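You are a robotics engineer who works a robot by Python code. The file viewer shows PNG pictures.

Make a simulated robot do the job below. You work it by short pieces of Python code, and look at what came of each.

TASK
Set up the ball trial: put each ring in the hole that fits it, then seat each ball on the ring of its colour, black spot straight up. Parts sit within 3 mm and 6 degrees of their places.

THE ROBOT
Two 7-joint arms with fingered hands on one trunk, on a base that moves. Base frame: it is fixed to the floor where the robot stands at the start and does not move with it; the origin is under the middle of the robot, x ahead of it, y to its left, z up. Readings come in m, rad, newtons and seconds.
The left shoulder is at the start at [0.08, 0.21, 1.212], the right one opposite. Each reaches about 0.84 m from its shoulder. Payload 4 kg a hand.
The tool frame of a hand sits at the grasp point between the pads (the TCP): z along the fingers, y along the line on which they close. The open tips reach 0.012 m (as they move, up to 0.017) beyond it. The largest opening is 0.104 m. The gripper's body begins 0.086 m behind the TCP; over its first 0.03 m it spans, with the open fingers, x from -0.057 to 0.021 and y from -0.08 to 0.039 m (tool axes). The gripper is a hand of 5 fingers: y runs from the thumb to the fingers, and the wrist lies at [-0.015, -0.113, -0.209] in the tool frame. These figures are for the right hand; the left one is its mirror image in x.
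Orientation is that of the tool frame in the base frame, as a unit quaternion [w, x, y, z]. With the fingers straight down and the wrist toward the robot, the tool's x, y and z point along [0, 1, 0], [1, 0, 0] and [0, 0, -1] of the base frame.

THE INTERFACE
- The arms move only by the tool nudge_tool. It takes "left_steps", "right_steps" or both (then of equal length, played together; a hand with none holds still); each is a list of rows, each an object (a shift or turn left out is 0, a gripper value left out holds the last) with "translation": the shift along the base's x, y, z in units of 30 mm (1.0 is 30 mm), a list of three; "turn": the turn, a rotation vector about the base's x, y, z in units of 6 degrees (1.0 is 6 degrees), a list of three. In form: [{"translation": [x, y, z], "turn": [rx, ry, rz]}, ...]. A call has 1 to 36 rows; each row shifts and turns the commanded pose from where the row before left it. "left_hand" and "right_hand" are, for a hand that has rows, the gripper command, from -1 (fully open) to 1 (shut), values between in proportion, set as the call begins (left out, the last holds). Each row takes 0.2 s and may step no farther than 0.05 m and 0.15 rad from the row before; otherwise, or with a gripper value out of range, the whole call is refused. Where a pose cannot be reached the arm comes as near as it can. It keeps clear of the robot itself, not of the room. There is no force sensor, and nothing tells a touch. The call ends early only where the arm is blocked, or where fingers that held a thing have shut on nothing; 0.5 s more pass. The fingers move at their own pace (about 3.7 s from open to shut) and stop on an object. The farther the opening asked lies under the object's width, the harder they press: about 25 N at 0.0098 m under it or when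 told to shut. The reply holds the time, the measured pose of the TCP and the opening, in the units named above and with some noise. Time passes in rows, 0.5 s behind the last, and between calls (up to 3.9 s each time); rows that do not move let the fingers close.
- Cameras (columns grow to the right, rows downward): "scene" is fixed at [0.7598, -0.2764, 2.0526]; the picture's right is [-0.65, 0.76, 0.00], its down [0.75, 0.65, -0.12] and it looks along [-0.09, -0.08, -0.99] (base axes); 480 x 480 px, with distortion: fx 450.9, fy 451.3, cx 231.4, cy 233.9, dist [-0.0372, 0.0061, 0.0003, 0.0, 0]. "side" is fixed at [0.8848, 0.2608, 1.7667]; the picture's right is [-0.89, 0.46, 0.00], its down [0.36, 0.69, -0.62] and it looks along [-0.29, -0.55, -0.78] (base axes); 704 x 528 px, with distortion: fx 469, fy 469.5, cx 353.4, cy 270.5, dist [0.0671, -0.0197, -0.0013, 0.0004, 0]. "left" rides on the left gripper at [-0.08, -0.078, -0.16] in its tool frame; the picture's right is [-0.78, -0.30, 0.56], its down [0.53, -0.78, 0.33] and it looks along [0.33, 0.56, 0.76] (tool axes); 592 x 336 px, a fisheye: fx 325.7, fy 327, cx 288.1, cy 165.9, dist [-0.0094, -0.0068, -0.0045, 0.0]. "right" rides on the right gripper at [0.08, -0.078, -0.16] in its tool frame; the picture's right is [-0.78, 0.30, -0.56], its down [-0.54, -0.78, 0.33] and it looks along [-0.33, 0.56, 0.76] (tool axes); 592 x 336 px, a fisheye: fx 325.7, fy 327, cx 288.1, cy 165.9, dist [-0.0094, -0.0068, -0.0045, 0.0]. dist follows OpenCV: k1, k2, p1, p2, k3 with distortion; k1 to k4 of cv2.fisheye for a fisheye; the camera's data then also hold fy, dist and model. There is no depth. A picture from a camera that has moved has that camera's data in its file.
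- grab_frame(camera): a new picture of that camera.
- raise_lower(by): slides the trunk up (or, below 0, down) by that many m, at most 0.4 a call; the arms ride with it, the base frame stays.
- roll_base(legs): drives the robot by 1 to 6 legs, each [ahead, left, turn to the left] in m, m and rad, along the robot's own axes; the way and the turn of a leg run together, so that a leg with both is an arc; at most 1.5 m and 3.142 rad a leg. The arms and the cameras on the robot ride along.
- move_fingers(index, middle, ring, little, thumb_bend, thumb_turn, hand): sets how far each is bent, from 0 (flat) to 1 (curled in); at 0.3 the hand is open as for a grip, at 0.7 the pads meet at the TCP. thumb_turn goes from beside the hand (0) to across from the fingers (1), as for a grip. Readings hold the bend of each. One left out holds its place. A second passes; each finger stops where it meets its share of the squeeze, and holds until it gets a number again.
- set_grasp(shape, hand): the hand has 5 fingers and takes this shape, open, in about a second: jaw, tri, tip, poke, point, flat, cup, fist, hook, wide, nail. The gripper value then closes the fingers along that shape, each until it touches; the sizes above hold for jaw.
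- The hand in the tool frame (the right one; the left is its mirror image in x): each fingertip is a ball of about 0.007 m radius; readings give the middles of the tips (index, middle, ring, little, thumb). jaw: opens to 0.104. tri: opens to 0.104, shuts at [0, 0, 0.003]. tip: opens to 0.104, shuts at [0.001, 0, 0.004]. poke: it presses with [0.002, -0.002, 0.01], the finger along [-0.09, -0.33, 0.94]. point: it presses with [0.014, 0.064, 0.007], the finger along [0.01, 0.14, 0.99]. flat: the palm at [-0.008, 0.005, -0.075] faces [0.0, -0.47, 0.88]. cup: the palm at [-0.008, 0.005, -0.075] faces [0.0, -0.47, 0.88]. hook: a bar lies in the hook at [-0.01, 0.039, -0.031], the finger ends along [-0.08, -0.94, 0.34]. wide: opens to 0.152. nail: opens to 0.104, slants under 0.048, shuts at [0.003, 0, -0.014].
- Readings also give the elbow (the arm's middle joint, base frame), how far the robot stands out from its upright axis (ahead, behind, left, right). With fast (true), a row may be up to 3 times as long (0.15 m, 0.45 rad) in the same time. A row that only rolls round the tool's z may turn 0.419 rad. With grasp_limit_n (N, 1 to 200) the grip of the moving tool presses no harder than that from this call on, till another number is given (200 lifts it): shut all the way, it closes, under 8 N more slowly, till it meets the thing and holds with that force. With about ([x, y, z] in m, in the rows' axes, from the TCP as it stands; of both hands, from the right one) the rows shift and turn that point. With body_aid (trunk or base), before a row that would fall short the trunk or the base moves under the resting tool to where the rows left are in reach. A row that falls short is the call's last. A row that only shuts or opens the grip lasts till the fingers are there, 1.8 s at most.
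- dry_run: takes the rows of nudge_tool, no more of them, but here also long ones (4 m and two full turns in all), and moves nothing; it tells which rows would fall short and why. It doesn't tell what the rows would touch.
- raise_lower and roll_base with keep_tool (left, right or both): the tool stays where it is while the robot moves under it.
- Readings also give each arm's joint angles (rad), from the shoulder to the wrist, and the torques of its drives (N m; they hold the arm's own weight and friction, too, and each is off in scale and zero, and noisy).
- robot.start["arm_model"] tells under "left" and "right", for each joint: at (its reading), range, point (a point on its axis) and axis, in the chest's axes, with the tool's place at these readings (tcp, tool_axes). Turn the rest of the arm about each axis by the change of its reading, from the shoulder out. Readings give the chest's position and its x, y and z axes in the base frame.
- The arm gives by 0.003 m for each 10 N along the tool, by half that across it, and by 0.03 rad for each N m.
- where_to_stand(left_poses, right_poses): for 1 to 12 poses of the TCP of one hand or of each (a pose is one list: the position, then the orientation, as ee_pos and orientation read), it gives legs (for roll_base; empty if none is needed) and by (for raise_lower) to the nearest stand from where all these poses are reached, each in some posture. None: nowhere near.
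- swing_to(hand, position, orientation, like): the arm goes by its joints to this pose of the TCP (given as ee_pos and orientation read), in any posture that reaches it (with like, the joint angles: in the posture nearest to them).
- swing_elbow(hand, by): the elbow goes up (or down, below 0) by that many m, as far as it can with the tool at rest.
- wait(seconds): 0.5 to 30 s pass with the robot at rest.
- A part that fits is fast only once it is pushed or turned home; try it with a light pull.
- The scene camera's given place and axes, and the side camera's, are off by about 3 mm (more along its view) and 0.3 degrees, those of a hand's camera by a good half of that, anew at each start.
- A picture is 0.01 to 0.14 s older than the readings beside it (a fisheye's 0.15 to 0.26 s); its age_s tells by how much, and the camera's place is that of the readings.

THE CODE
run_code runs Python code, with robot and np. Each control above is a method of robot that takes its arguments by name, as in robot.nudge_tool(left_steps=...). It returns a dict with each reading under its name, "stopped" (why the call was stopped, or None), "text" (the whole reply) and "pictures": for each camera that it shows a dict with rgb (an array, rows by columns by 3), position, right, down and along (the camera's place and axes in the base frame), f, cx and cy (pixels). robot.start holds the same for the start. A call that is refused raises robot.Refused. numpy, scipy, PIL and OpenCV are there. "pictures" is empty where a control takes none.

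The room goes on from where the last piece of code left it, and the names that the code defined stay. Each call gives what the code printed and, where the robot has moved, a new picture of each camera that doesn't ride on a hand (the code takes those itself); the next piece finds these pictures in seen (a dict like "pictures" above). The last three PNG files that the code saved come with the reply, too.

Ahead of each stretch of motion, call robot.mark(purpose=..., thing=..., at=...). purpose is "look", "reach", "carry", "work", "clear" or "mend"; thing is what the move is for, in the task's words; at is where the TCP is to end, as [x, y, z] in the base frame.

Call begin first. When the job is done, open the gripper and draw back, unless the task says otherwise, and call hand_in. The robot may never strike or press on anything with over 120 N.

Request:
begin()

```text
The code runs in /workdir/runs/start0.
time: 0.0
left_ee_pos: [0.592, 0.0428, 1.1394]
left_orientation: [-0.001, 0.708, 0.707, 0.0]
left_gripper_width: 0.1034
left_shape: jaw
left_bend: [0.3, 0.3, 0.3, 0.3, 0.3, 0.97]
left_fingertips: [[-0.0064, 0.0577, 0.0032], [0.0117, 0.0588, 0.0043], [0.0279, 0.0596, -0.0004], [0.0428, 0.057, -0.0188], [0.0003, -0.059, 0.0025]]
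left_joint angles: [-0.538, 1.232, 0.262, 1.347, -0.49, -1.878, 0.052]
left_joint torques: [-0.68, 15.94, -1.33, 3.44, 0.07, 0.79, -0.13]
left_elbow: [0.3177, 0.0615, 1.0945]
right_ee_pos: [0.4026, -0.4421, 1.0586]
right_orientation: [-0.002, 0.707, 0.707, 0.0]
right_gripper_width: 0.1037
right_shape: jaw
right_bend: [0.3, 0.3, 0.3, 0.3, 0.3, 0.97]
right_fingertips: [[0.0062, 0.0572, 0.0029], [-0.0109, 0.0593, 0.0042], [-0.028, 0.0595, -0.0005], [-0.0432, 0.0573, -0.0187], [0.0005, -0.059, 0.0012]]
right_joint angles: [1.164, 0.857, -0.365, 1.866, 0.84, -2.0, -0.222]
right_joint torques: [0.26, 11.26, 2.04, 1.93, 0.2, 0.78, 0.1]
right_elbow: [0.1583, -0.4131, 1.0008]
trunk travel left (down, up): [-0.587, 0.253]
robot x, y, heading: [0.003, 0.0007, -0.002]
stands out: [0.667, 0.27, 0.297, 0.504]
chest position: [0.0039, -0.0018, 1.2118]
chest axes: [[1.0, 0.0, -0.0026], [0.0, 1.0, 0.0015], [0.0026, -0.0015, 1.0]]
at 0 s; pictures: scene, side
```

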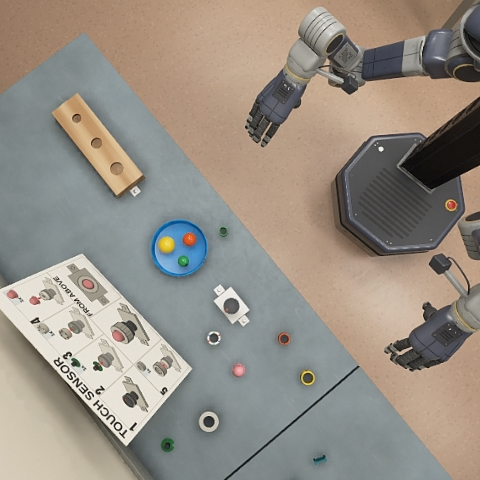

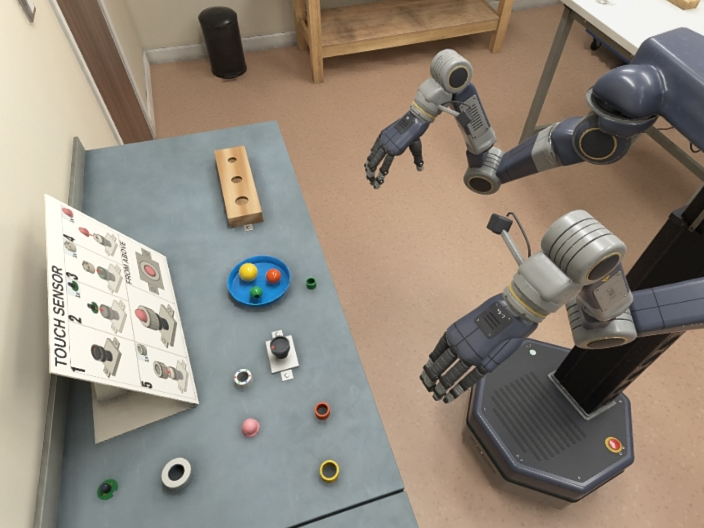

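```python
import cv2, numpy as np
from PIL import Image
print(robot.start.keys())
for k,v in robot.start['pictures'].items():
    print(k,{a:(b if a!='rgb' else b.shape) for a,b in v.items()})
print(robot.start['arm_model'])
def crop(pic,x0,y0,x1,y1,s,name):
    im=pic['rgb'][y0:y1,x0:x1]
    im=cv2.resize(im,None,fx=s,fy=s,interpolation=cv2.INTER_CUBIC)
    Image.fromarray(im).save(name)
P=robot.start['pictures']
crop(P['scene'],30,70,260,300,4,'a.png')
crop(P['side'],190,130,370,330,5,'b.png')
crop(P['side'],190,320,370,500,5,'c.png')
```

```text
dict_keys(['stopped', 'text', 'time', 'left_ee_pos', 'left_orientation', 'left_gripper_width', 'left_shape', 'left_bend', 'left_fingertips', 'left_joint angles', 'left_joint torques', 'left_elbow', 'right_ee_pos', 'right_orientation', 'right_gripper_width', 'right_shape', 'right_bend', 'right_fingertips', 'right_joint angles', 'right_joint torques', 'right_elbow', 'trunk travel left (down, up)', 'robot x, y, heading', 'stands out', 'chest position', 'chest axes', 'pictures', 'arm_model'])
scene {'position': array([ 0.7598, -0.2764,  2.0526]), 'right': array([-0.6528,  0.7576,  0.    ]), 'down': array([ 0.7516,  0.6477, -0.1247]), 'along': array([-0.0945, -0.0814, -0.9922]), 'f': 450.9, 'cx': 231.4, 'cy': 233.9, 'fy': 451.3, 'dist': array([-0.0372,  0.0061,  0.0003,  0.    ,  0.    ]), 'model': 'radial', 'age_s': 0.13, 'rgb': (480, 480, 3)}
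right {'position': array([ 0.3253, -0.3608,  1.2191]), 'right': array([ 0.2977, -0.7754,  0.5568]), 'down': array([-0.7776, -0.5354, -0.3298]), 'along': array([ 0.5538, -0.3349, -0.7624]), 'f': 325.7, 'cx': 288.1, 'cy': 165.9, 'fy': 327.0, 'dist': array([-0.0094, -0.0068, -0.0045,  0.    ]), 'model': 'fisheye', 'age_s': 0.174, 'rgb': (336, 592, 3)}
left {'position': array([ 0.5147, -0.0386,  1.2993]), 'right': array([-0.2955, -0.7753, -0.5581]), 'down': array([-0.7776,  0.5346, -0.3308]), 'along': array([ 0.5549,  0.3362, -0.7609]), 'f': 325.7, 'cx': 288.1, 'cy': 165.9, 'fy': 327.0, 'dist': array([-0.0094, -0.0068, -0.0045,  0.    ]), 'model': 'fisheye', 'age_s': 0.209, 'rgb': (336, 592, 3)}
side {'position': array([0.8848, 0.2608, 1.7667]), 'right': array([-0.886 ,  0.4637,  0.    ]), 'down': array([ 0.3624,  0.6925, -0.6238]), 'along': array([-0.2892, -0.5527, -0.7816]), 'f': 469.0, 'cx': 353.4, 'cy': 270.5, 'fy': 469.5, 'dist': array([ 0.0671, -0.0197, -0.0013,  0.0004,  0.    ]), 'model': 'radial', 'age_s': 0.108, 'rgb': (528, 704, 3)}
{'left': {'at': [-0.53739, 1.23255, 0.2625, 1.34792, -0.48974, -1.8778, 0.05219], 'range': [[-1.8675, 1.8675], [-1.15192, 2.16421], [-2.56563, 2.56563], [0.03491, 2.56563], [-2.86234, 2.86234], [-2.00713, 2.00713], [-3.00197, 3.00197]], 'point': [[0.0767, 0.2119, 0.07], [0.0769, 0.2118, 0.0], [0.1499, 0.1683, -0.0296], [0.3121, 0.0656, -0.117], [0.3533, 0.0707, -0.0281], [0.4706, 0.0609, 0.1385], [0.513, 0.0608, 0.0828]], 'axis': [[-0.0026, 0.0015, 1.0], [-0.5118, -0.8591, 0.0], [-0.8112, 0.4833, 0.3291], [-0.421, -0.8734, 0.245], [-0.575, 0.0481, -0.8167], [-0.0416, -0.9987, -0.0296], [-0.605, 0.0016, 0.7962]], 'slides': [False, False, False, False, False, False, False], 'tcp': [0.5849, 0.0454, -0.0702], 'tool_axes': [[0.0001, 1.0, -0.002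], [1.0, -0.0001, 0.004], [0.004, -0.002, -1.0]]}, 'right': {'at': [1.16466, 0.85765, -0.36512, 1.86576, 0.83881, -1.99945, -0.22253], 'range': [[-1.8675, 1.8675], [-1.15192, 2.16421], [-2.56563, 2.56563], [0.03491, 2.56563], [-2.86234, 2.86234], [-2.00713, 2.00713], [-3.00197, 3.00197]], 'point': [[0.0767, -0.2081, 0.0706], [0.0769, -0.2082, 0.0006], [0.1039, -0.2708, -0.0581], [0.1557, -0.4085, -0.2093], [0.1904, -0.4119, -0.1176], [0.2834, -0.4524, 0.0594], [0.3256, -0.4525, 0.0036]], 'axis': [[0.0026, -0.0015, -1.0], [-0.9186, -0.3951, -0.0018], [0.3005, -0.6957, -0.6524], [-0.7665, -0.5833, 0.2689], [0.4557, -0.1989, 0.8676], [-0.1757, -0.9757, -0.1314], [0.6043, -0.0015, -0.7968]], 'slides': [False, False, False, False, False, False, False], 'tcp': [0.3975, -0.4378, -0.1495], 'tool_axes': [[-0.0001, 1.0, -0.002], [1.0, 0.0001, 0.0031], [0.0031, -0.002, -1.0]]}}
at 0 s; pictures: a.png, b.png, c.png
```

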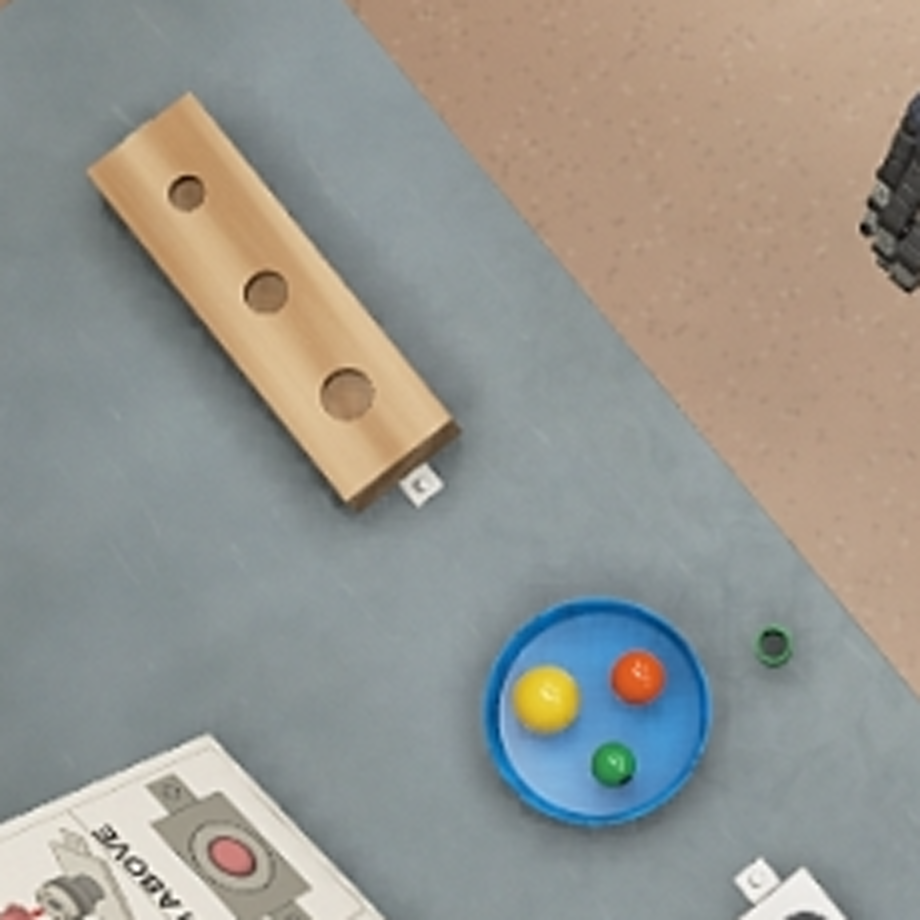

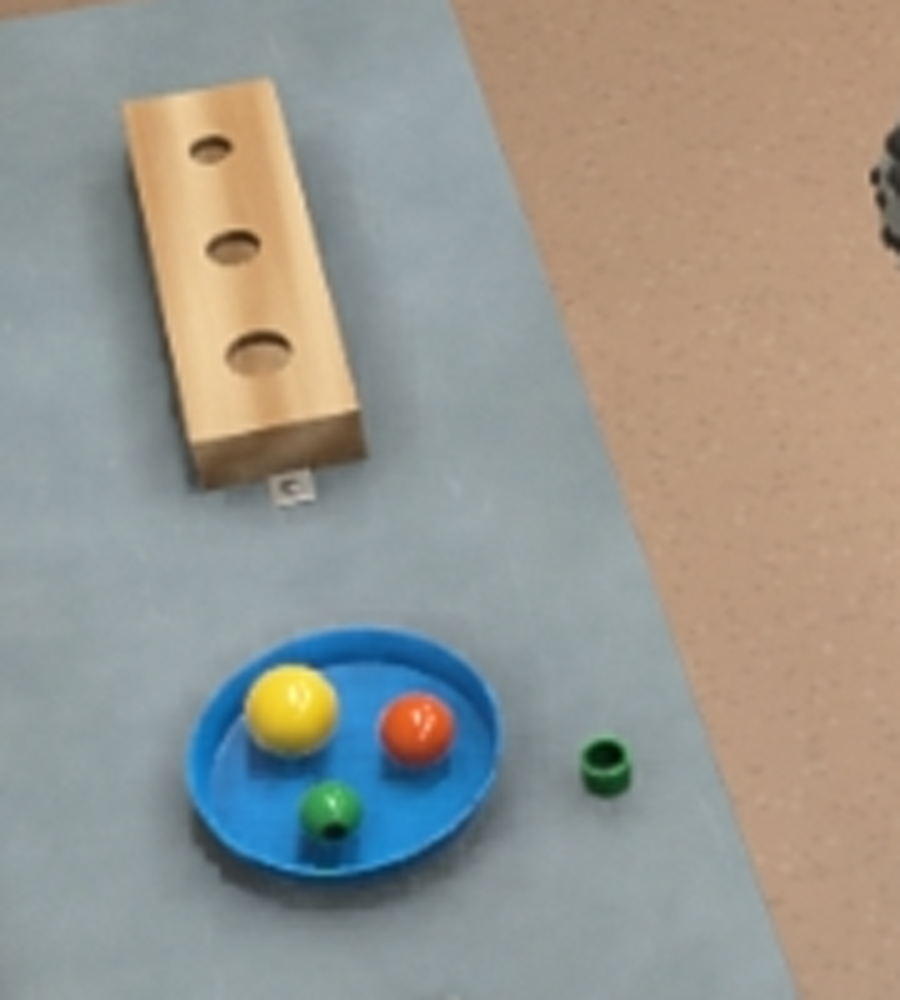

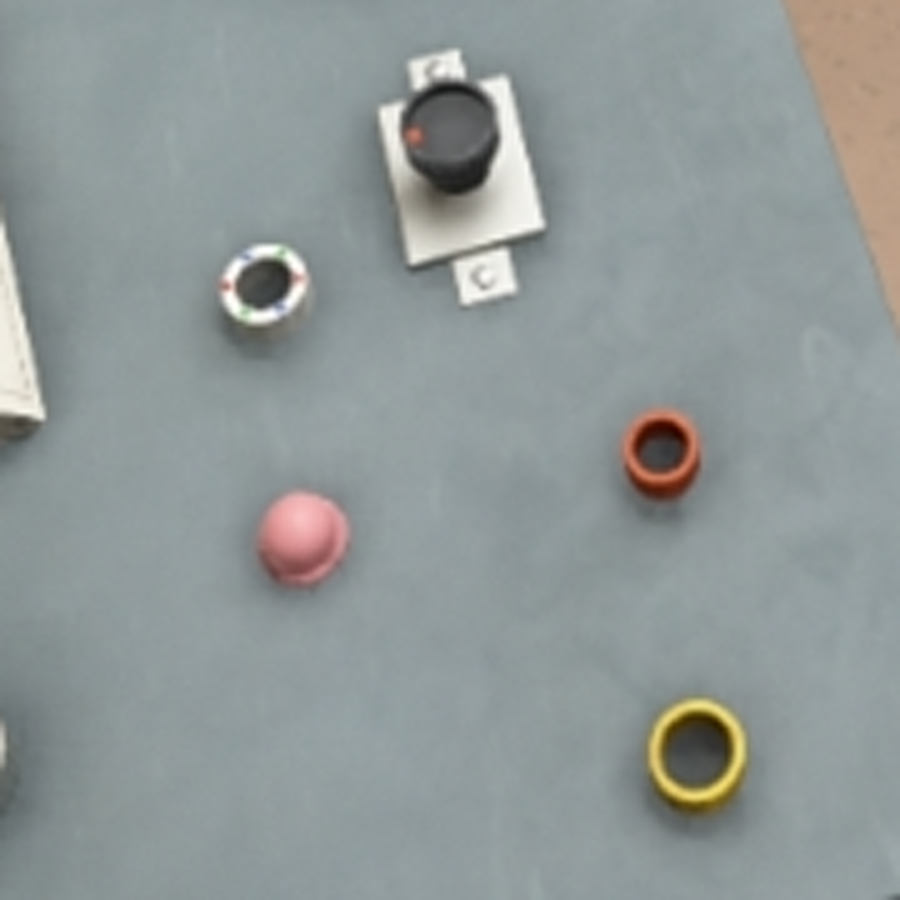

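```python
from scipy.spatial.transform import Rotation as Rot
from scipy.optimize import least_squares
np.set_printoptions(precision=4,suppress=True,linewidth=160)
def K(p): return np.array([[p['f'],0,p['cx']],[0,p.get('fy',p['f']),p['cy']],[0,0,1.]])
def Rc(p):
    M=np.array([p['right'],p['down'],p['along']]).T
    u,s,vt=np.linalg.svd(M); return u@vt
def ray(p,uv):
    uv=np.array(uv,float).reshape(-1,1,2)
    if p['model']=='fisheye':
        x=(uv[:,0,0]-p['cx'])/p['f']; y=(uv[:,0,1]-p['cy'])/p['fy']
        td=np.hypot(x,y); t=td.copy(); k=p['dist']
        for i in range(30):
            t=td/(1+k[0]*t**2+k[1]*t**4+k[2]*t**6+k[3]*t**8)
        s=np.sin(t)/np.maximum(td,1e-9)
        d=np.c_[x*s,y*s,np.cos(t)]
    else:
        n=cv2.undistortPoints(uv,K(p),np.array(p['dist'],float))[:,0]
        d=np.c_[n,np.ones(len(n))]
    d=d@Rc(p).T
    d/=np.linalg.norm(d,axis=1)[:,None]
    return d if len(d)>1 else d[0]
def proj(p,X):
    X=np.array(X,float).reshape(-1,3)
    c=(X-p['position'])@Rc(p)
    if p['model']=='fisheye':
        r=np.hypot(c[:,0],c[:,1]); t=np.arctan2(r,c[:,2]); k=p['dist']
        td=t*(1+k[0]*t**2+k[1]*t**4+k[2]*t**6+k[3]*t**8)
        uv=np.c_[p['f']*td*c[:,0]/np.maximum(r,1e-12)+p['cx'],p['fy']*td*c[:,1]/np.maximum(r,1e-12)+p['cy']]
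    else:
        uv=cv2.projectPoints(c,np.zeros(3),np.zeros(3),K(p),np.array(p['dist'],float))[0][:,0]
    return uv if len(uv)>1 else uv[0]
def onz(p,uv,z):
    d=ray(p,uv); o=np.array(p['position'])
    if d.ndim==1: return o+d*(z-o[2])/d[2]
    return o+d*((z-o[2])/d[:,2])[:,None]
def tri(obs):
    A=np.zeros((3,3));b=np.zeros(3)
    for p,uv in obs:
        d=ray(p,uv);M=np.eye(3)-np.outer(d,d);A+=M;b+=M@p['position']
    X=np.linalg.solve(A,b)
    return X,[np.round(proj(p,X)-uv,2) for p,uv in obs]
def c2(x,y,x0,y0,s): return np.array([x0+(x+.5)/s-.5,y0+(y+.5)/s-.5])
S,D=P['scene'],P['side']
for n,a,b in [('h1',(186,193),(211,150)),('h2',(266,292),(233,247)),('h3',(347,393),(259,353)),('Y',(546,700),(291,710)),('O',(638,677),(417,730)),('G',(613,765),(331,812)),('gr',(773,644),(605,755)),('c1',(88,172),(123,102)),('c2',(190,93),(271,78)),('c3',(453,417),(359,407)),('c4',(347,503),(191,443)),('b3',(462,431),(367,457)),('b4',(357,514),(203,490)),('tab',(421,485),(292,488))]:
    print(n,*tri([(S,c2(*a,30,70,4)),(D,c2(*b,190,130,5))]))
crop(S,190,280,340,430,6,'a.png')
crop(P['left'],0,0,592,336,2,'b.png')
crop(P['right'],0,0,592,336,2,'c.png')
```

```text
h1 [ 0.6823 -0.9002  0.8823] [array([ 0.3 , -0.21]), array([-0.35,  0.04])]
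h2 [ 0.6987 -0.8099  0.8841] [array([ 0.02, -0.01]), array([-0.03,  0.  ])]
h3 [ 0.7146 -0.7209  0.8839] [array([-0.04,  0.03]), array([ 0.05, -0.01])]
Y [ 0.782  -0.4845  0.8755] [array([-0.3 ,  0.23]), array([ 0.42, -0.08])]
O [ 0.7314 -0.4497  0.8693] [array([-0.41,  0.3 ]), array([ 0.55, -0.11])]
G [ 0.7854 -0.4238  0.8678] [array([-0.3 ,  0.23]), array([ 0.42, -0.08])]
gr [ 0.656  -0.397   0.8648] [array([-0.38,  0.26]), array([ 0.5 , -0.11])]
c1 [ 0.7154 -0.9586  0.8882] [array([ 0.31, -0.21]), array([-0.34,  0.04])]
c2 [ 0.6286 -0.9467  0.884 ] [array([ 0.33, -0.22]), array([-0.36,  0.05])]
c3 [ 0.6812 -0.6557  0.8849] [array([-0.21,  0.15]), array([ 0.26, -0.04])]
c4 [ 0.7695 -0.6692  0.8864] [array([-0.,  0.]), array([ 0., -0.])]
b3 [ 0.6821 -0.6568  0.8468] [array([-0.29,  0.2 ]), array([ 0.35, -0.06])]
b4 [ 0.7706 -0.6711  0.8498] [array([ 0.1 , -0.07]), array([-0.13,  0.02])]
tab [ 0.7275 -0.652   0.8485] [array([ 0.01, -0.01]), array([-0.02,  0.  ])]
at 0 s; pictures: a.png, b.png, c.png
```

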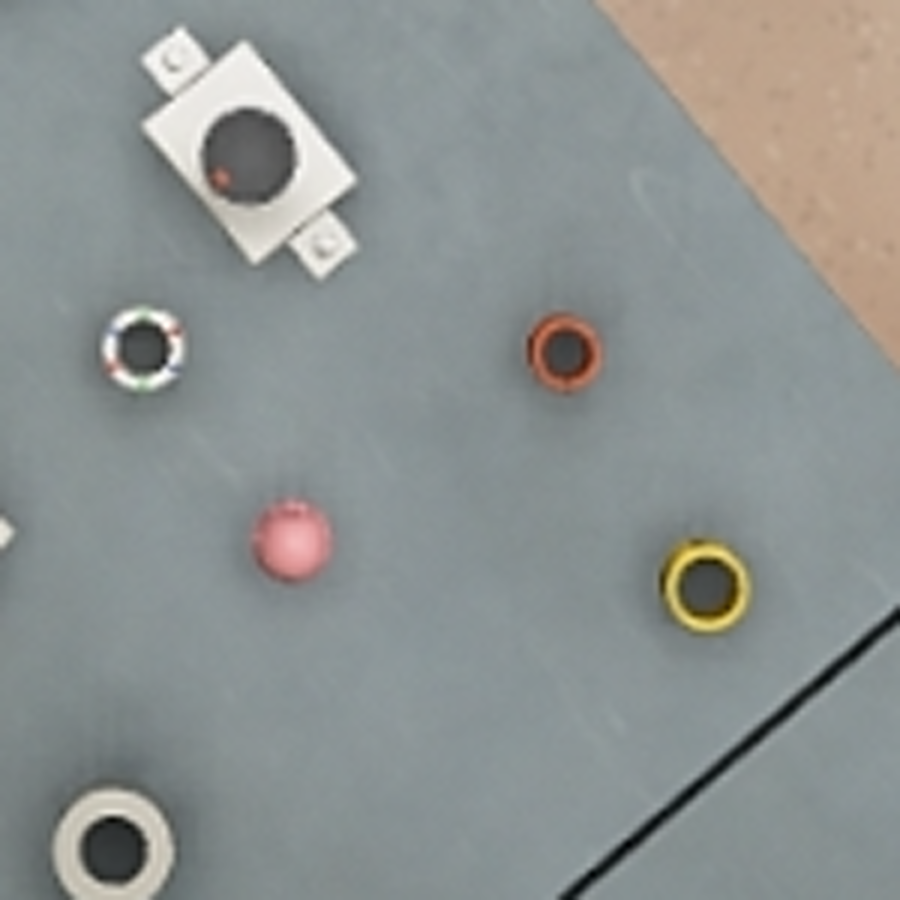

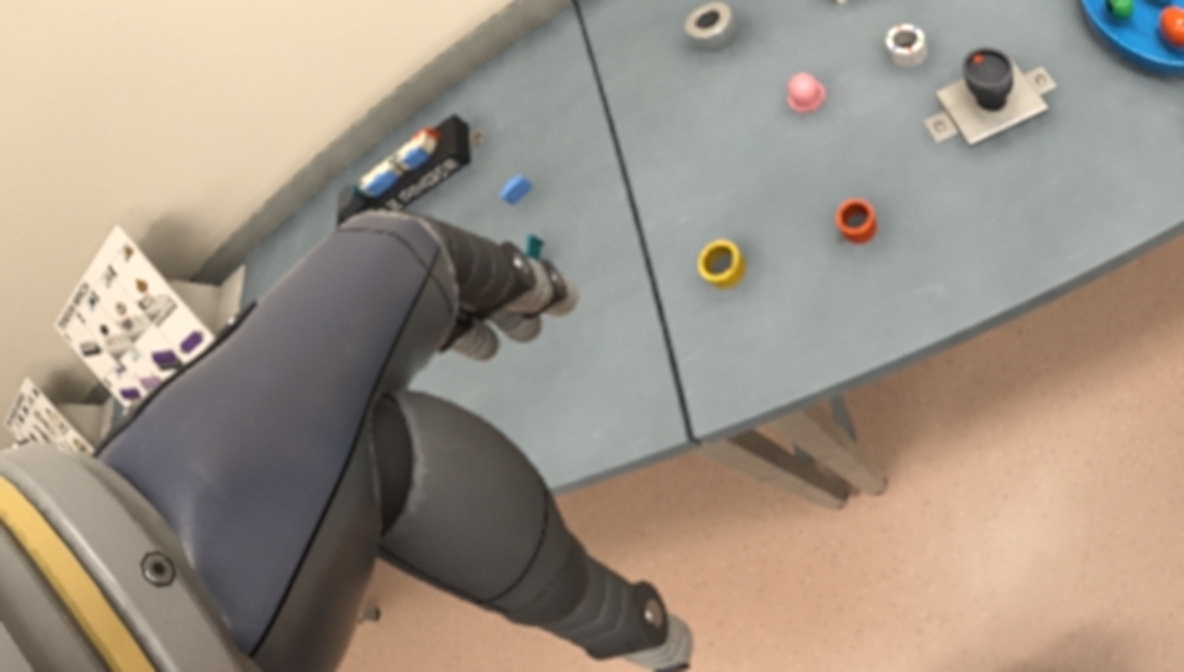

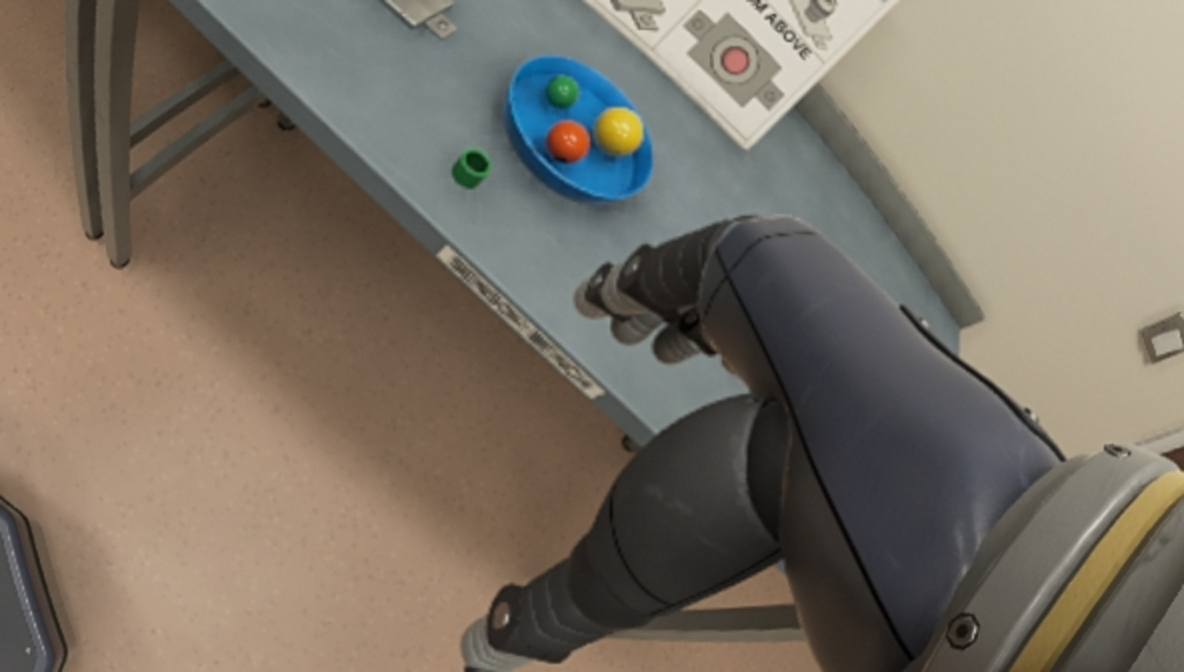

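```python
import time
def grab(cam,n=6):
    ims=[];ps=[]
    for i in range(n):
        r=robot.grab_frame(camera=cam); p=r['pictures'][cam]; ims.append(p['rgb'].astype(np.float32)); ps.append(p)
    q=dict(ps[-1]); q['rgbf']=np.mean(ims,0); q['rgb']=np.clip(q['rgbf']+.5,0,255).astype(np.uint8)
    for k in ['position','right','down','along']: q[k]=np.mean([p[k] for p in ps],0)
    q['sd']=np.std([p['position'] for p in ps],0)
    q['last']=r
    return q
t=time.time()
S0=grab('scene',10);D0=grab('side',10);L0=grab('left',8);R0=grab('right',8)
print(time.time()-t,L0['sd'],R0['sd'],R0['last']['text'],R0['last'].keys())
def tile(items,name,size=300,cols=3):
    ims=[]
    for p,uv,h in items:
        M=np.array([[size/(2*h),0,size/2-.5-uv[0]*size/(2*h)],[0,size/(2*h),size/2-.5-uv[1]*size/(2*h)]])
        ims.append(cv2.warpAffine(p['rgb'],M,(size,size),flags=cv2.INTER_CUBIC))
    while len(ims)%cols: ims.append(np.zeros_like(ims[0]))
    Image.fromarray(np.vstack([np.hstack(ims[i:i+cols]) for i in range(0,len(ims),cols)])).save(name)
oR=tri([(S0,c2(566,352,190,280,6)),(D0,c2(662,446,190,320,5))]);yR=tri([(S0,c2(708,588,190,280,6)),(D0,c2(697,750,190,320,5))])
print(oR,yR)
gR=np.array([0.656,-0.397,0.865]);oR=oR[0];yR=yR[0]
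tile([(p,proj(p,X),h) for X,H in [(gR,R0),(oR,L0),(yR,L0)] for p,h in [(S0,12),(D0,16),(H,18)]],'a.png')
bY=np.array([0.782,-0.4845,0.8755]);bO=np.array([0.7314,-0.4497,0.8693]);bG=np.array([0.7854,-0.4238,0.8678])
tile([(p,proj(p,X),h) for X in [bG,bO,bY] for p,h in [(S0,12),(D0,14),(R0,18),(L0,18)]],'b.png',cols=4)
```

```text
12.873436689376831 [0. 0. 0.] [0. 0. 0.] taken dict_keys(['stopped', 'text', 'taken', 'pictures'])
(array([ 0.7664, -0.0943,  0.8652]), [array([-0.82,  0.6 ]), array([ 1.3 , -0.33])]) (array([0.8031, 0.0151, 0.8668]), [array([-0.95,  0.72]), array([ 1.63, -0.46])])
at 0 s; pictures: a.png, b.png
```

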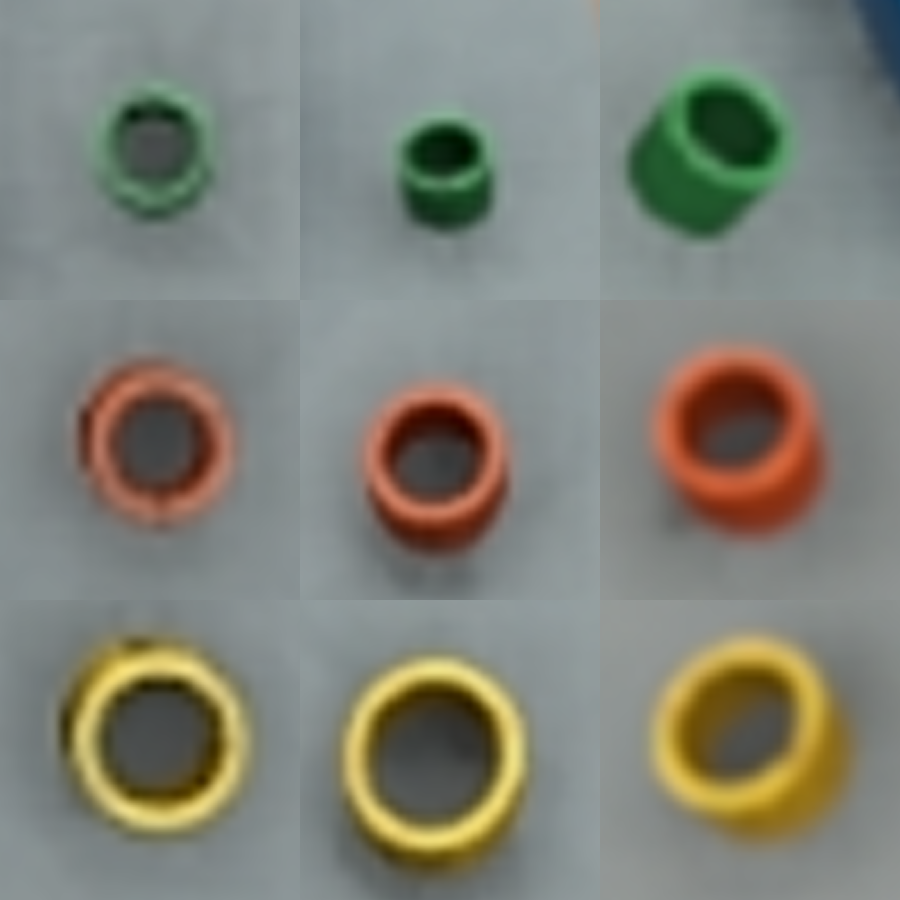

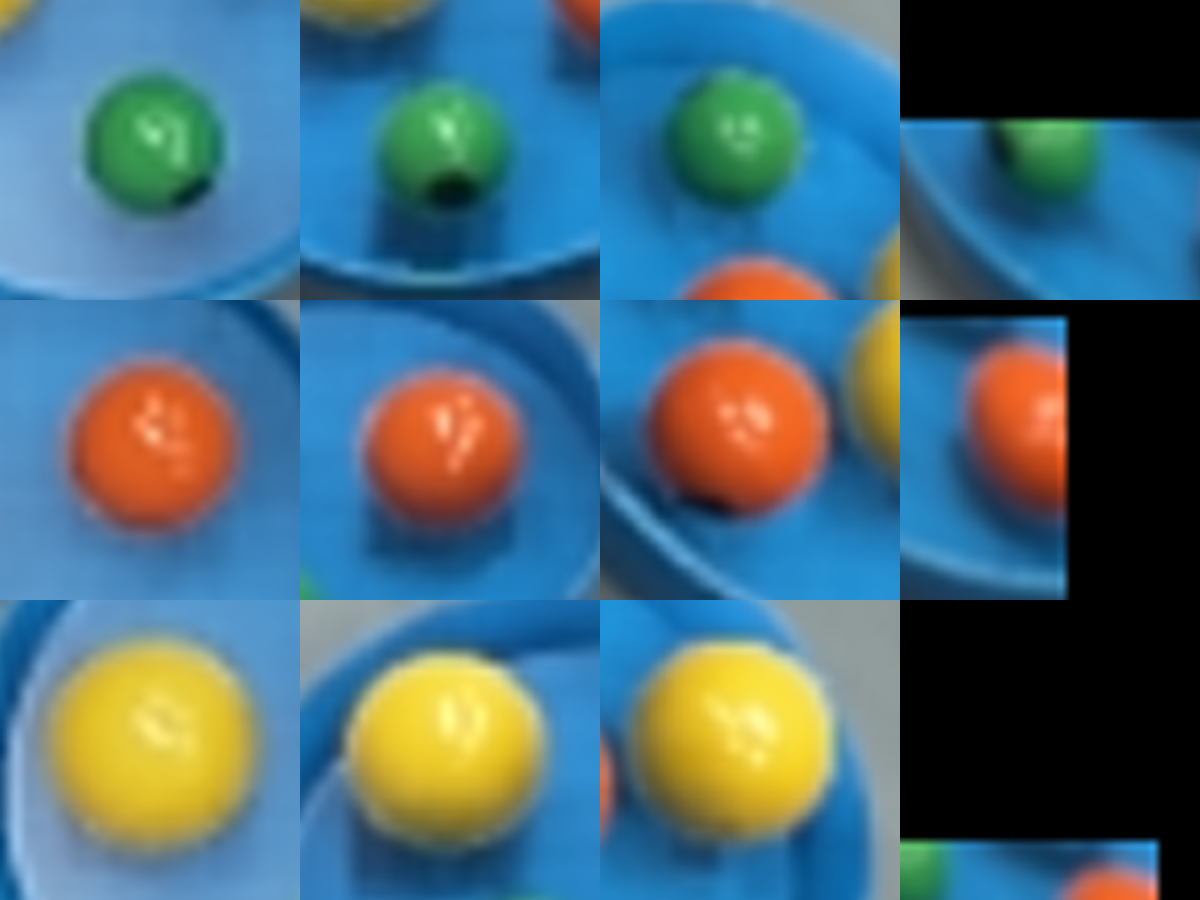

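```python
SS=3
class Patch:
    def __init__(s,p,X,rad,mask=None,sig=0.7):
        s.p=p; uv=proj(p,X); dist=np.linalg.norm(np.array(X)-p['position'])
        e=np.array([proj(p,np.array(X)+rad*v)-uv for v in np.eye(3)]); h=int(np.ceil(np.linalg.svd(e)[1][0]))+3
        H,W=p['rgb'].shape[:2]
        s.x0=max(0,int(round(uv[0]))-h); s.x1=min(W,int(round(uv[0]))+h+1); s.y0=max(0,int(round(uv[1]))-h); s.y1=min(H,int(round(uv[1]))+h+1)
        s.im=p.get('rgbf',p['rgb']).astype(np.float64)[s.y0:s.y1,s.x0:s.x1]
        s.h,s.w=s.im.shape[:2]
        xs=s.x0+(np.arange(s.w*SS)+.5)/SS-.5; ys=s.y0+(np.arange(s.h*SS)+.5)/SS-.5
        U,V=np.meshgrid(xs,ys); s.d=ray(p,np.c_[U.ravel(),V.ravel()]).reshape(s.h*SS,s.w*SS,3); s.o=np.array(p['position'])
        u,v=np.meshgrid(np.arange(s.x0,s.x1),np.arange(s.y0,s.y1)); s.u=(u-uv[0])/h; s.v=(v-uv[1])/h
        s.wt=((s.u**2+s.v**2)<1.0).astype(float)
        if mask is not None: s.wt*=mask[s.y0:s.y1,s.x0:s.x1]
        s.sig=sig; s.rw=np.ones_like(s.wt)
    def down(s,m):
        m=cv2.GaussianBlur(m,(0,0),s.sig*SS,borderType=cv2.BORDER_REPLICATE)
        return m.reshape(s.h,SS,s.w,SS).mean((1,3))
    def solve(s,ms,full=False):
        cols=[];reg=[]
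        for m,deg in ms:
            m=s.down(m)
            for i in range(deg+1):
                for j in range(deg+1-i): cols.append((m*s.u**i*s.v**j).ravel()); reg.append(1e-3 if i+j==0 else 1e-2)
        A=np.array(cols).T; w=(s.wt*s.rw).ravel()[:,None]; y=s.im.reshape(-1,3)
        Aw=A*w
        c=np.linalg.solve(Aw.T@Aw+np.diag(reg),Aw.T@(y*w))
        if full: return (A@c).reshape(s.h,s.w,3)
        return ((A@c-y)*w).ravel()
def soft(f):
    gy,gx=np.gradient(f); return np.clip(.5-f/(np.hypot(gx,gy)+1e-12)/1.5,0,1)
def radial(pt,c,a,h):
    o=pt.o-c; da=pt.d@a; oa=o@a
    pt_=o+pt.d*(-oa/da)[...,None]; pb=o+pt.d*((-h-oa)/da)[...,None]+h*a
    e=pb-pt_; t=np.clip(-(pt_*e).sum(-1)/((e*e).sum(-1)+1e-15),0,1)
    n=lambda x:np.sqrt((x*x).sum(-1))
    return n(pt_),n(pb),n(pt_+e*t[...,None])
Z=np.array([0,0,1.])
def ringm(pt,c,Ro,Ri,h,a=Z):
    rt,rb,rm=radial(pt,c,a,h); sil=soft(rm-Ro); to=soft(rt-Ro); ti=soft(rt-Ri); fl=soft(np.maximum(rt,rb)-Ri)
    return [(1-sil,2),(np.clip(sil-to,0,1),2),(to-ti,1),(np.clip(ti-fl,0,1),1),(fl,0)]
def holem(pt,c,R,h,a=Z):
    rt,rb,rm=radial(pt,c,a,h); ti=soft(rt-R); fl=soft(np.maximum(rt,rb)-R)
    return [(1-ti,2),(np.clip(ti-fl,0,1),1),(fl,1)]
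def ballm(pt,c,R,sp=None,ang=0.35):
    o=c-pt.o; t=pt.d@o; r=np.sqrt(np.maximum(o@o-t*t,0)); sil=soft(r-R)
    if sp is None: return [(1-sil,2),(sil,3)]
    n=pt.d*(t-np.sqrt(np.maximum(R*R-r*r,0)))[...,None]-o; n/=np.linalg.norm(n,axis=-1)[...,None]
    s_=soft(np.arccos(np.clip(n@sp,-1,1))-ang)*sil
    return [(1-sil,2),(sil-s_,3),(s_,0)]
def fit(pts,model,x0,scale,rob=True,prior=None):
    x0=np.array(x0,float); scale=np.array(scale,float)*np.ones(len(x0)); z=np.zeros(len(x0))
    def f(z):
        r=[pt.solve(model(pt,x0+z*scale)) for pt in pts]
        if prior is not None: r.append(np.array(prior(x0+z*scale)))
        return np.concatenate(r)
    def jac(z):
        f0=f(z); return np.array([(f(z+0.02*e)-f0)/0.02 for e in np.eye(len(z))]).T
    for pt in pts: pt.rw=np.ones_like(pt.wt)
    for it in range(3 if rob else 1):
        z=least_squares(f,z,jac=jac,max_nfev=15,xtol=1e-3,ftol=1e-4).x
        if rob and it<2:
            for pt in pts:
                e=np.linalg.norm(pt.solve(model(pt,x0+z*scale),True)-pt.im,axis=-1); pt.rw=1/np.sqrt(1+(e/25)**2)
    return x0+z*scale,np.sqrt(np.mean(f(z)**2))
def showfit(items,name,size=220):
    cols=[]
    for pt,ms in items:
        m=pt.solve(ms,True)
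        cols.append(np.vstack([cv2.resize(np.clip(a,0,255).astype(np.uint8),(size,size),interpolation=cv2.INTER_CUBIC) for a in [pt.im,m*(0.4+0.6*pt.wt[...,None]),128+2*(m-pt.im)*pt.wt[...,None]]]))
    Image.fromarray(np.hstack(cols)).save(name)
ZT=0.847
items=[];OBS={}
t=time.time()
for n,X,Ro,cams in [('gR',gR,.0115,'SDR'),('oR',oR,.015,'SDL'),('yR',yR,.018,'SDL')]:
    for cn in cams:
        p={'S':S0,'D':D0,'L':L0,'R':R0}[cn]
        pt=Patch(p,X-[0,0,.009],Ro+.01)
        mod=lambda pt,x:ringm(pt,np.array([x[0],x[1],0.866]),x[2],x[3],x[4])
        x,e=fit([pt],mod,[X[0],X[1],Ro,Ro-.004,.019],.001)
        OBS[n,cn]=proj(p,[x[0],x[1],.866])
        print(n,cn,x*1000,round(e,1)); items.append((pt,mod(pt,x)))
showfit(items,'a.png',150); items=[]
H0={'h1':np.array([0.6823,-0.9002,0.884]),'h2':np.array([0.6987,-0.8099,0.884]),'h3':np.array([0.7146,-0.7209,0.884])}
for (n,X),R in zip(H0.items(),[.012,.015,.018]):
    for cn in 'SD':
        p={'S':S0,'D':D0}[cn]
        pt=Patch(p,X,R+.005)
        mod=lambda pt,x:holem(pt,np.array([x[0],x[1],0.884]),x[2],x[3])
        x,e=fit([pt],mod,[X[0],X[1],R,.008],.001)
        OBS[n,cn]=proj(p,[x[0],x[1],.884])
        print(n,cn,x*1000,round(e,1)); items.append((pt,mod(pt,x)))
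showfit(items,'b.png',150); items=[]
for n,X,R in [('bG',bG,.0145),('bO',bO,.0175),('bY',bY,.0215)]:
    for cn in 'SDR':
        p={'S':S0,'D':D0,'R':R0}[cn]
        pt=Patch(p,X,R+.003)
        mod=lambda pt,x:ballm(pt,np.array([x[0],x[1],X[2]]),x[2])
        x,e=fit([pt],mod,[X[0],X[1],R],.001)
        OBS[n,cn]=proj(p,[x[0],x[1],X[2]])
        print(n,cn,x*1000,round(e,1)); items.append((pt,mod(pt,x)))
showfit(items,'c.png',150)
print(time.time()-t)
```

```text
gR S [ 656.5114 -395.2152   10.6923    7.8826   14.4808] 3.8
gR D [ 658.0432 -396.6324   11.7557   10.3018   18.7904] 3.2
gR R [ 656.8011 -391.8709   12.1596    9.4822   17.9574] 3.2
oR S [764.2394 -93.4737  14.6919  11.2883  18.5325] 4.1
oR D [769.701  -94.9192  14.7888  11.365   19.7945] 4.2
oR L [773.3466 -94.9951  15.7722  10.825   16.5603] 3.1
yR S [800.4244  15.4102  15.9482  14.8637  21.5085] 4.8
yR D [806.262   14.0602  16.9443  13.9387  55.0642] 4.7
yR L [810.4503  14.7405  18.472   13.0338  16.5287] 3.2
h1 S [ 683.0521 -898.4812   12.0575    2.8053] 5.8
h1 D [ 681.7016 -897.8319   11.6586    4.9633] 5.6
h2 S [ 698.8182 -808.871    14.5898    1.567 ] 5.1
h2 D [ 698.9209 -808.9202   14.2085    4.5602] 5.1
h3 S [ 715.4667 -719.4858   17.5932    3.409 ] 4.8
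h3 D [ 715.326  -719.8607   17.105     5.924 ] 4.7
bG S [ 784.6152 -423.3262   14.2775] 4.6
bG D [ 792.3038 -426.0972   20.1357] 6.2
bG R [ 785.0857 -421.7867   15.8379] 5.6
bO S [ 730.9366 -448.9235   17.7634] 4.6
bO D [ 735.4914 -447.8362   21.0116] 6.2
bO R [ 733.4073 -445.4269   18.044 ] 7.7
bY S [ 782.8076 -482.8727   22.9197] 6.1
bY D [ 782.6763 -482.2956   23.4078] 7.5
bY R [ 778.333  -483.311    24.1907] 8.0
6.534724235534668
at 0 s; pictures: a.png, b.png, c.png
```

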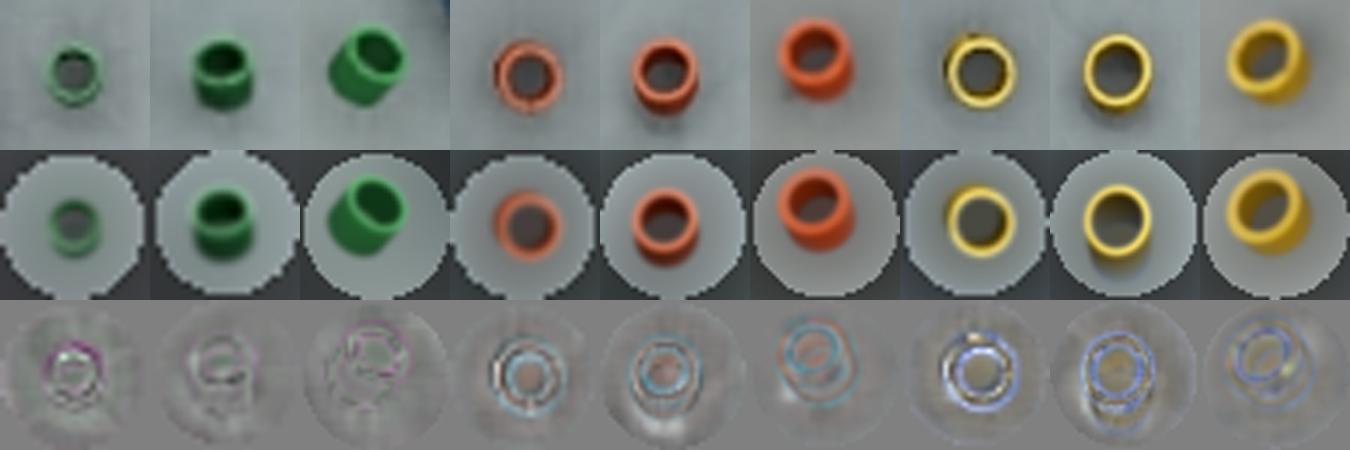

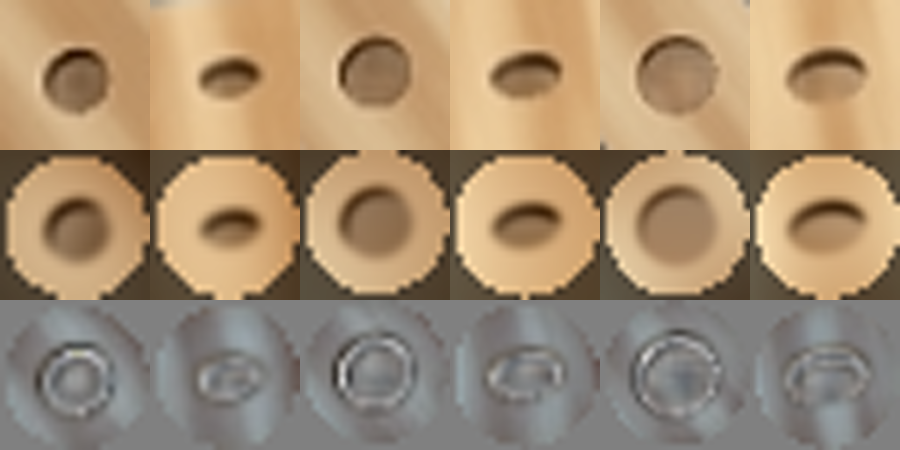

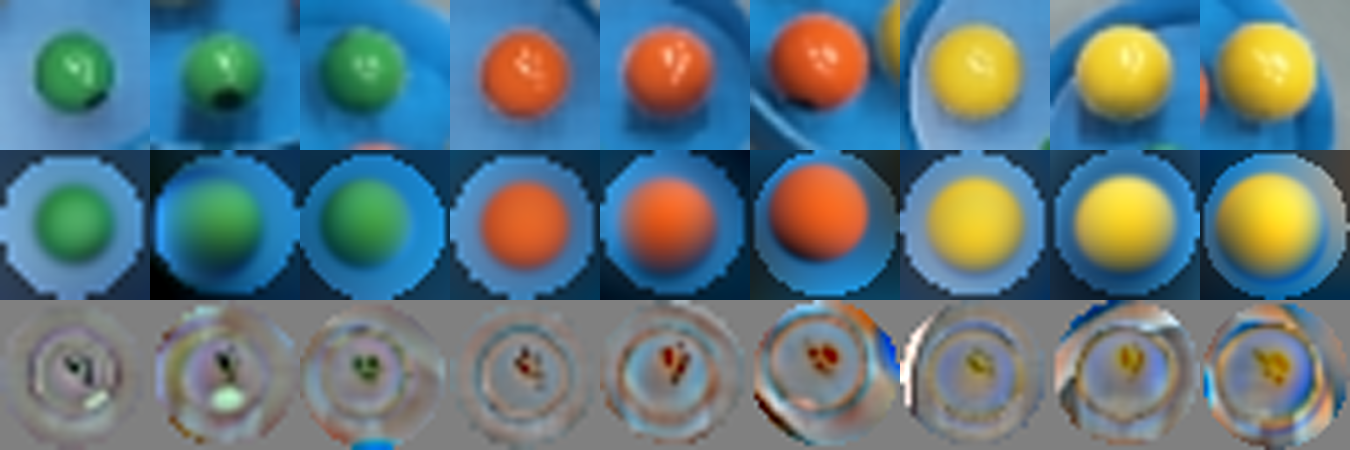

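```python
AM=robot.start['arm_model']
def q2R(q): return Rot.from_quat([q[1],q[2],q[3],q[0]]).as_matrix()
def R2q(R):
    q=Rot.from_matrix(R).as_quat(); return [float(q[3]),float(q[0]),float(q[1]),float(q[2])]
def rv(v): return cv2.Rodrigues(np.array(v,float))[0]
def logR(R): return Rot.from_matrix(R).as_rotvec()
def Rz(d): return rv([0,0,np.radians(d)])
def Ry(d): return rv([0,np.radians(d),0])
def Rx(d): return rv([np.radians(d),0,0])
RD=np.array([[0,1,0],[1,0,0],[0,0,-1.]])
AMn={h:dict(at=np.array(m['at']),rng=np.array(m['range']),pt=np.array(m['point']),ax=np.array([a/np.linalg.norm(a) for a in np.array(m['axis'])]),tcp=np.array(m['tcp']),R=Rot.from_matrix(np.array(m['tool_axes']).T).as_matrix()) for h,m in AM.items()}
def fk(h,q):
    m=AMn[h];R=np.eye(3);t=np.zeros(3);P_=[];A=[]
    for i in range(7):
        P_.append(R@m['pt'][i]+t);A.append(R@m['ax'][i])
        Ri=rv(m['ax'][i]*(q[i]-m['at'][i])); t=t+R@(m['pt'][i]-Ri@m['pt'][i]); R=R@Ri
    return R@m['tcp']+t,R@m['R'],np.array(P_),np.array(A)
def ik(h,p,R,q0,base,it=60,center=0.15):
    # base=(x,y,heading deg,chest z)
    Rb=Rz(base[2]); p=Rb.T@(np.array(p)-[base[0],base[1],base[3]]); R=Rb.T@R
    m=AMn[h];q=np.array(q0,float);mid=m['rng'].mean(1);hw=(m['rng'][:,1]-m['rng'][:,0])/2
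    for k in range(it):
        x,Rq,P_,A=fk(h,q); e=np.r_[p-x,0.3*cv2.Rodrigues(R@Rq.T)[0].ravel()]
        J=np.vstack([np.cross(A,x-P_).T,0.3*A.T]); Ji=J.T@np.linalg.inv(J@J.T+1e-4*np.eye(6))
        u=(q-mid)/hw; g=-center*u**7/hw*(k<it-10)
        dq=Ji@e+(np.eye(7)-Ji@J)@g*3; dq*=min(1,0.3/(np.abs(dq).max()+1e-9)); q=np.clip(q+dq,m['rng'][:,0],m['rng'][:,1])
    x,Rq,P_,A=fk(h,q); err=np.linalg.norm(p-x)+0.3*np.linalg.norm(logR(R@Rq.T))
    return q,err,np.min(hw-np.abs(q-mid)),Rb@P_[3]+[base[0],base[1],base[3]]
print('edge',onz(S0,[(84,34),(358,366),(453,479)],ZT))
print('poster',tri([(S0,(82,254)),(D0,(165,245))]),tri([(S0,(192,368)),(D0,(199,405))]),tri([(S0,(126,446)),(D0,(50,373))]))
print('dish',tri([(S0,c2(598,712,30,70,4)),(D0,c2(344,753,190,130,5))]),onz(S0,[c2(484,712,30,70,4),c2(713,712,30,70,4)],.87))
print('legs',onz(R0,[(60,132),(46,118),(315,222),(142,63)],0),onz(L0,[(421,251),(439,245)],0))
print('base',onz(S0,[(335,178),(349,225),(381,252),(371,136)],0.25))
qR=AMn['right']['at'];qL=AMn['left']['at']
T={'yR':yR,'oR':oR,'gR':gR,'h1':H0['h1'],'h3':H0['h3'],'bY':bY}
for base in [(0.25,-0.2,-10,1.25),(0.25,-0.25,-10,1.3),(0.2,-0.4,-10,1.3)]:
    print(base)
    for n,X in T.items():
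        o=[]
        for yaw in [-60,-40,-20,0,20,40]:
            q,e,mg,el=ik('right',X,Rz(yaw)@RD,qR,base); o.append('%.2f/%.2f'%(mg,el[2]) if e<1e-3 else '   --    ')
        print(n,o)
print(robot.where_to_stand(right_poses=[list(map(float,X))+R2q(Rz(y)@RD) for X,y in [(yR,30),(oR,20),(gR,0),(H0['h1'],-40),(H0['h3'],-30),(bY,0)]]))
```

```text
edge [[ 0.4824 -1.0774  0.847 ]
 [ 0.6923  0.1023  0.847 ]
 [ 0.7535  0.4691  0.847 ]]
poster (array([ 0.9366, -0.6241,  0.9121]), [array([ 0.59, -0.46]), array([-0.82,  0.09])]) (array([ 0.9803, -0.2238,  0.8502]), [array([-0.65,  0.6 ]), array([ 1.17, -0.3 ])]) (array([ 1.131 , -0.2345,  1.1169]), [array([-0.24,  0.29]), array([ 0.56, -0.1 ])])
dish (array([ 0.7666, -0.4549,  0.8665]), [array([-0.58,  0.44]), array([ 0.8 , -0.16])]) [[ 0.8138 -0.511   0.87  ]
 [ 0.7152 -0.3966  0.87  ]]
legs [[ 0.7302  0.0429  0.    ]
 [ 0.7412  0.1305  0.    ]
 [ 1.0249 -1.1378  0.    ]
 [ 1.2184 -0.0411  0.    ]] [[0.7539 0.13   0.    ]
 [0.7381 0.0551 0.    ]]
base [[ 0.1356 -0.253   0.25  ]
 [ 0.2497 -0.0872  0.25  ]
 [ 0.2506  0.0798  0.25  ]
 [-0.1026 -0.2519  0.25  ]]
(0.25, -0.2, -10, 1.25)
yR ['   --    ', '   --    ', '   --    ', '   --    ', '0.26/1.12', '0.29/1.12']
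oR ['   --    ', '0.47/1.09', '0.57/1.06', '0.73/1.05', '0.90/1.04', '1.02/1.05']
gR ['0.18/0.96', '0.40/0.95', '0.64/0.95', '0.63/0.95', '0.68/0.95', '0.60/0.96']
h1 ['0.81/1.05', '0.76/1.05', '0.59/1.07', '0.20/1.12', '   --    ', '   --    ']
h3 ['0.65/0.99', '0.77/0.99', '0.80/1.00', '0.76/1.01', '0.68/1.04', '0.57/1.07']
bY ['0.39/1.00', '0.56/0.99', '0.73/0.99', '0.82/0.99', '0.82/1.00', '0.76/1.02']
(0.25, -0.25, -10, 1.3)
yR ['   --    ', '   --    ', '   --    ', '   --    ', '   --    ', '   --    ']
oR ['   --    ', '   --    ', '0.28/1.14', '0.59/1.12', '0.72/1.11', '0.72/1.11']
gR ['0.23/1.01', '0.44/1.01', '0.78/1.00', '0.78/1.00', '0.80/1.00', '0.77/1.00']
h1 ['0.93/1.06', '0.90/1.06', '0.77/1.08', '0.52/1.11', '   --    ', '   --    ']
h3 ['0.72/1.03', '0.86/1.02', '0.91/1.02', '0.86/1.03', '0.77/1.05', '0.66/1.08']
bY ['0.45/1.05', '0.64/1.04', '0.83/1.03', '0.95/1.03', '0.96/1.04', '0.89/1.05']
(0.2, -0.4, -10, 1.3)
yR ['   --    ', '   --    ', '   --    ', '   --    ', '   --    ', '   --    ']
oR ['   --    ', '   --    ', '   --    ', '   --    ', '   --    ', '   --    ']
gR ['0.22/1.06', '0.35/1.05', '0.53/1.04', '0.74/1.04', '0.92/1.03', '1.02/1.04']
h1 ['0.77/1.04', '0.91/1.03', '0.96/1.04', '0.91/1.05', '0.80/1.07', '0.60/1.11']
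h3 ['0.52/1.04', '0.71/1.03', '0.86/1.02', '0.92/1.03', '0.88/1.04', '0.79/1.06']
bY ['0.52/1.11', '0.63/1.09', '0.79/1.07', '0.97/1.07', '1.02/1.07', '0.92/1.08']
{'stopped': None, 'text': 'legs: [[0.45, -0.225, 0.0]]\nby: 0.1', 'legs': [[0.45, -0.225, 0.0]], 'by': 0.1, 'pictures': {}}
at 0 s; pictures: scene, side
```

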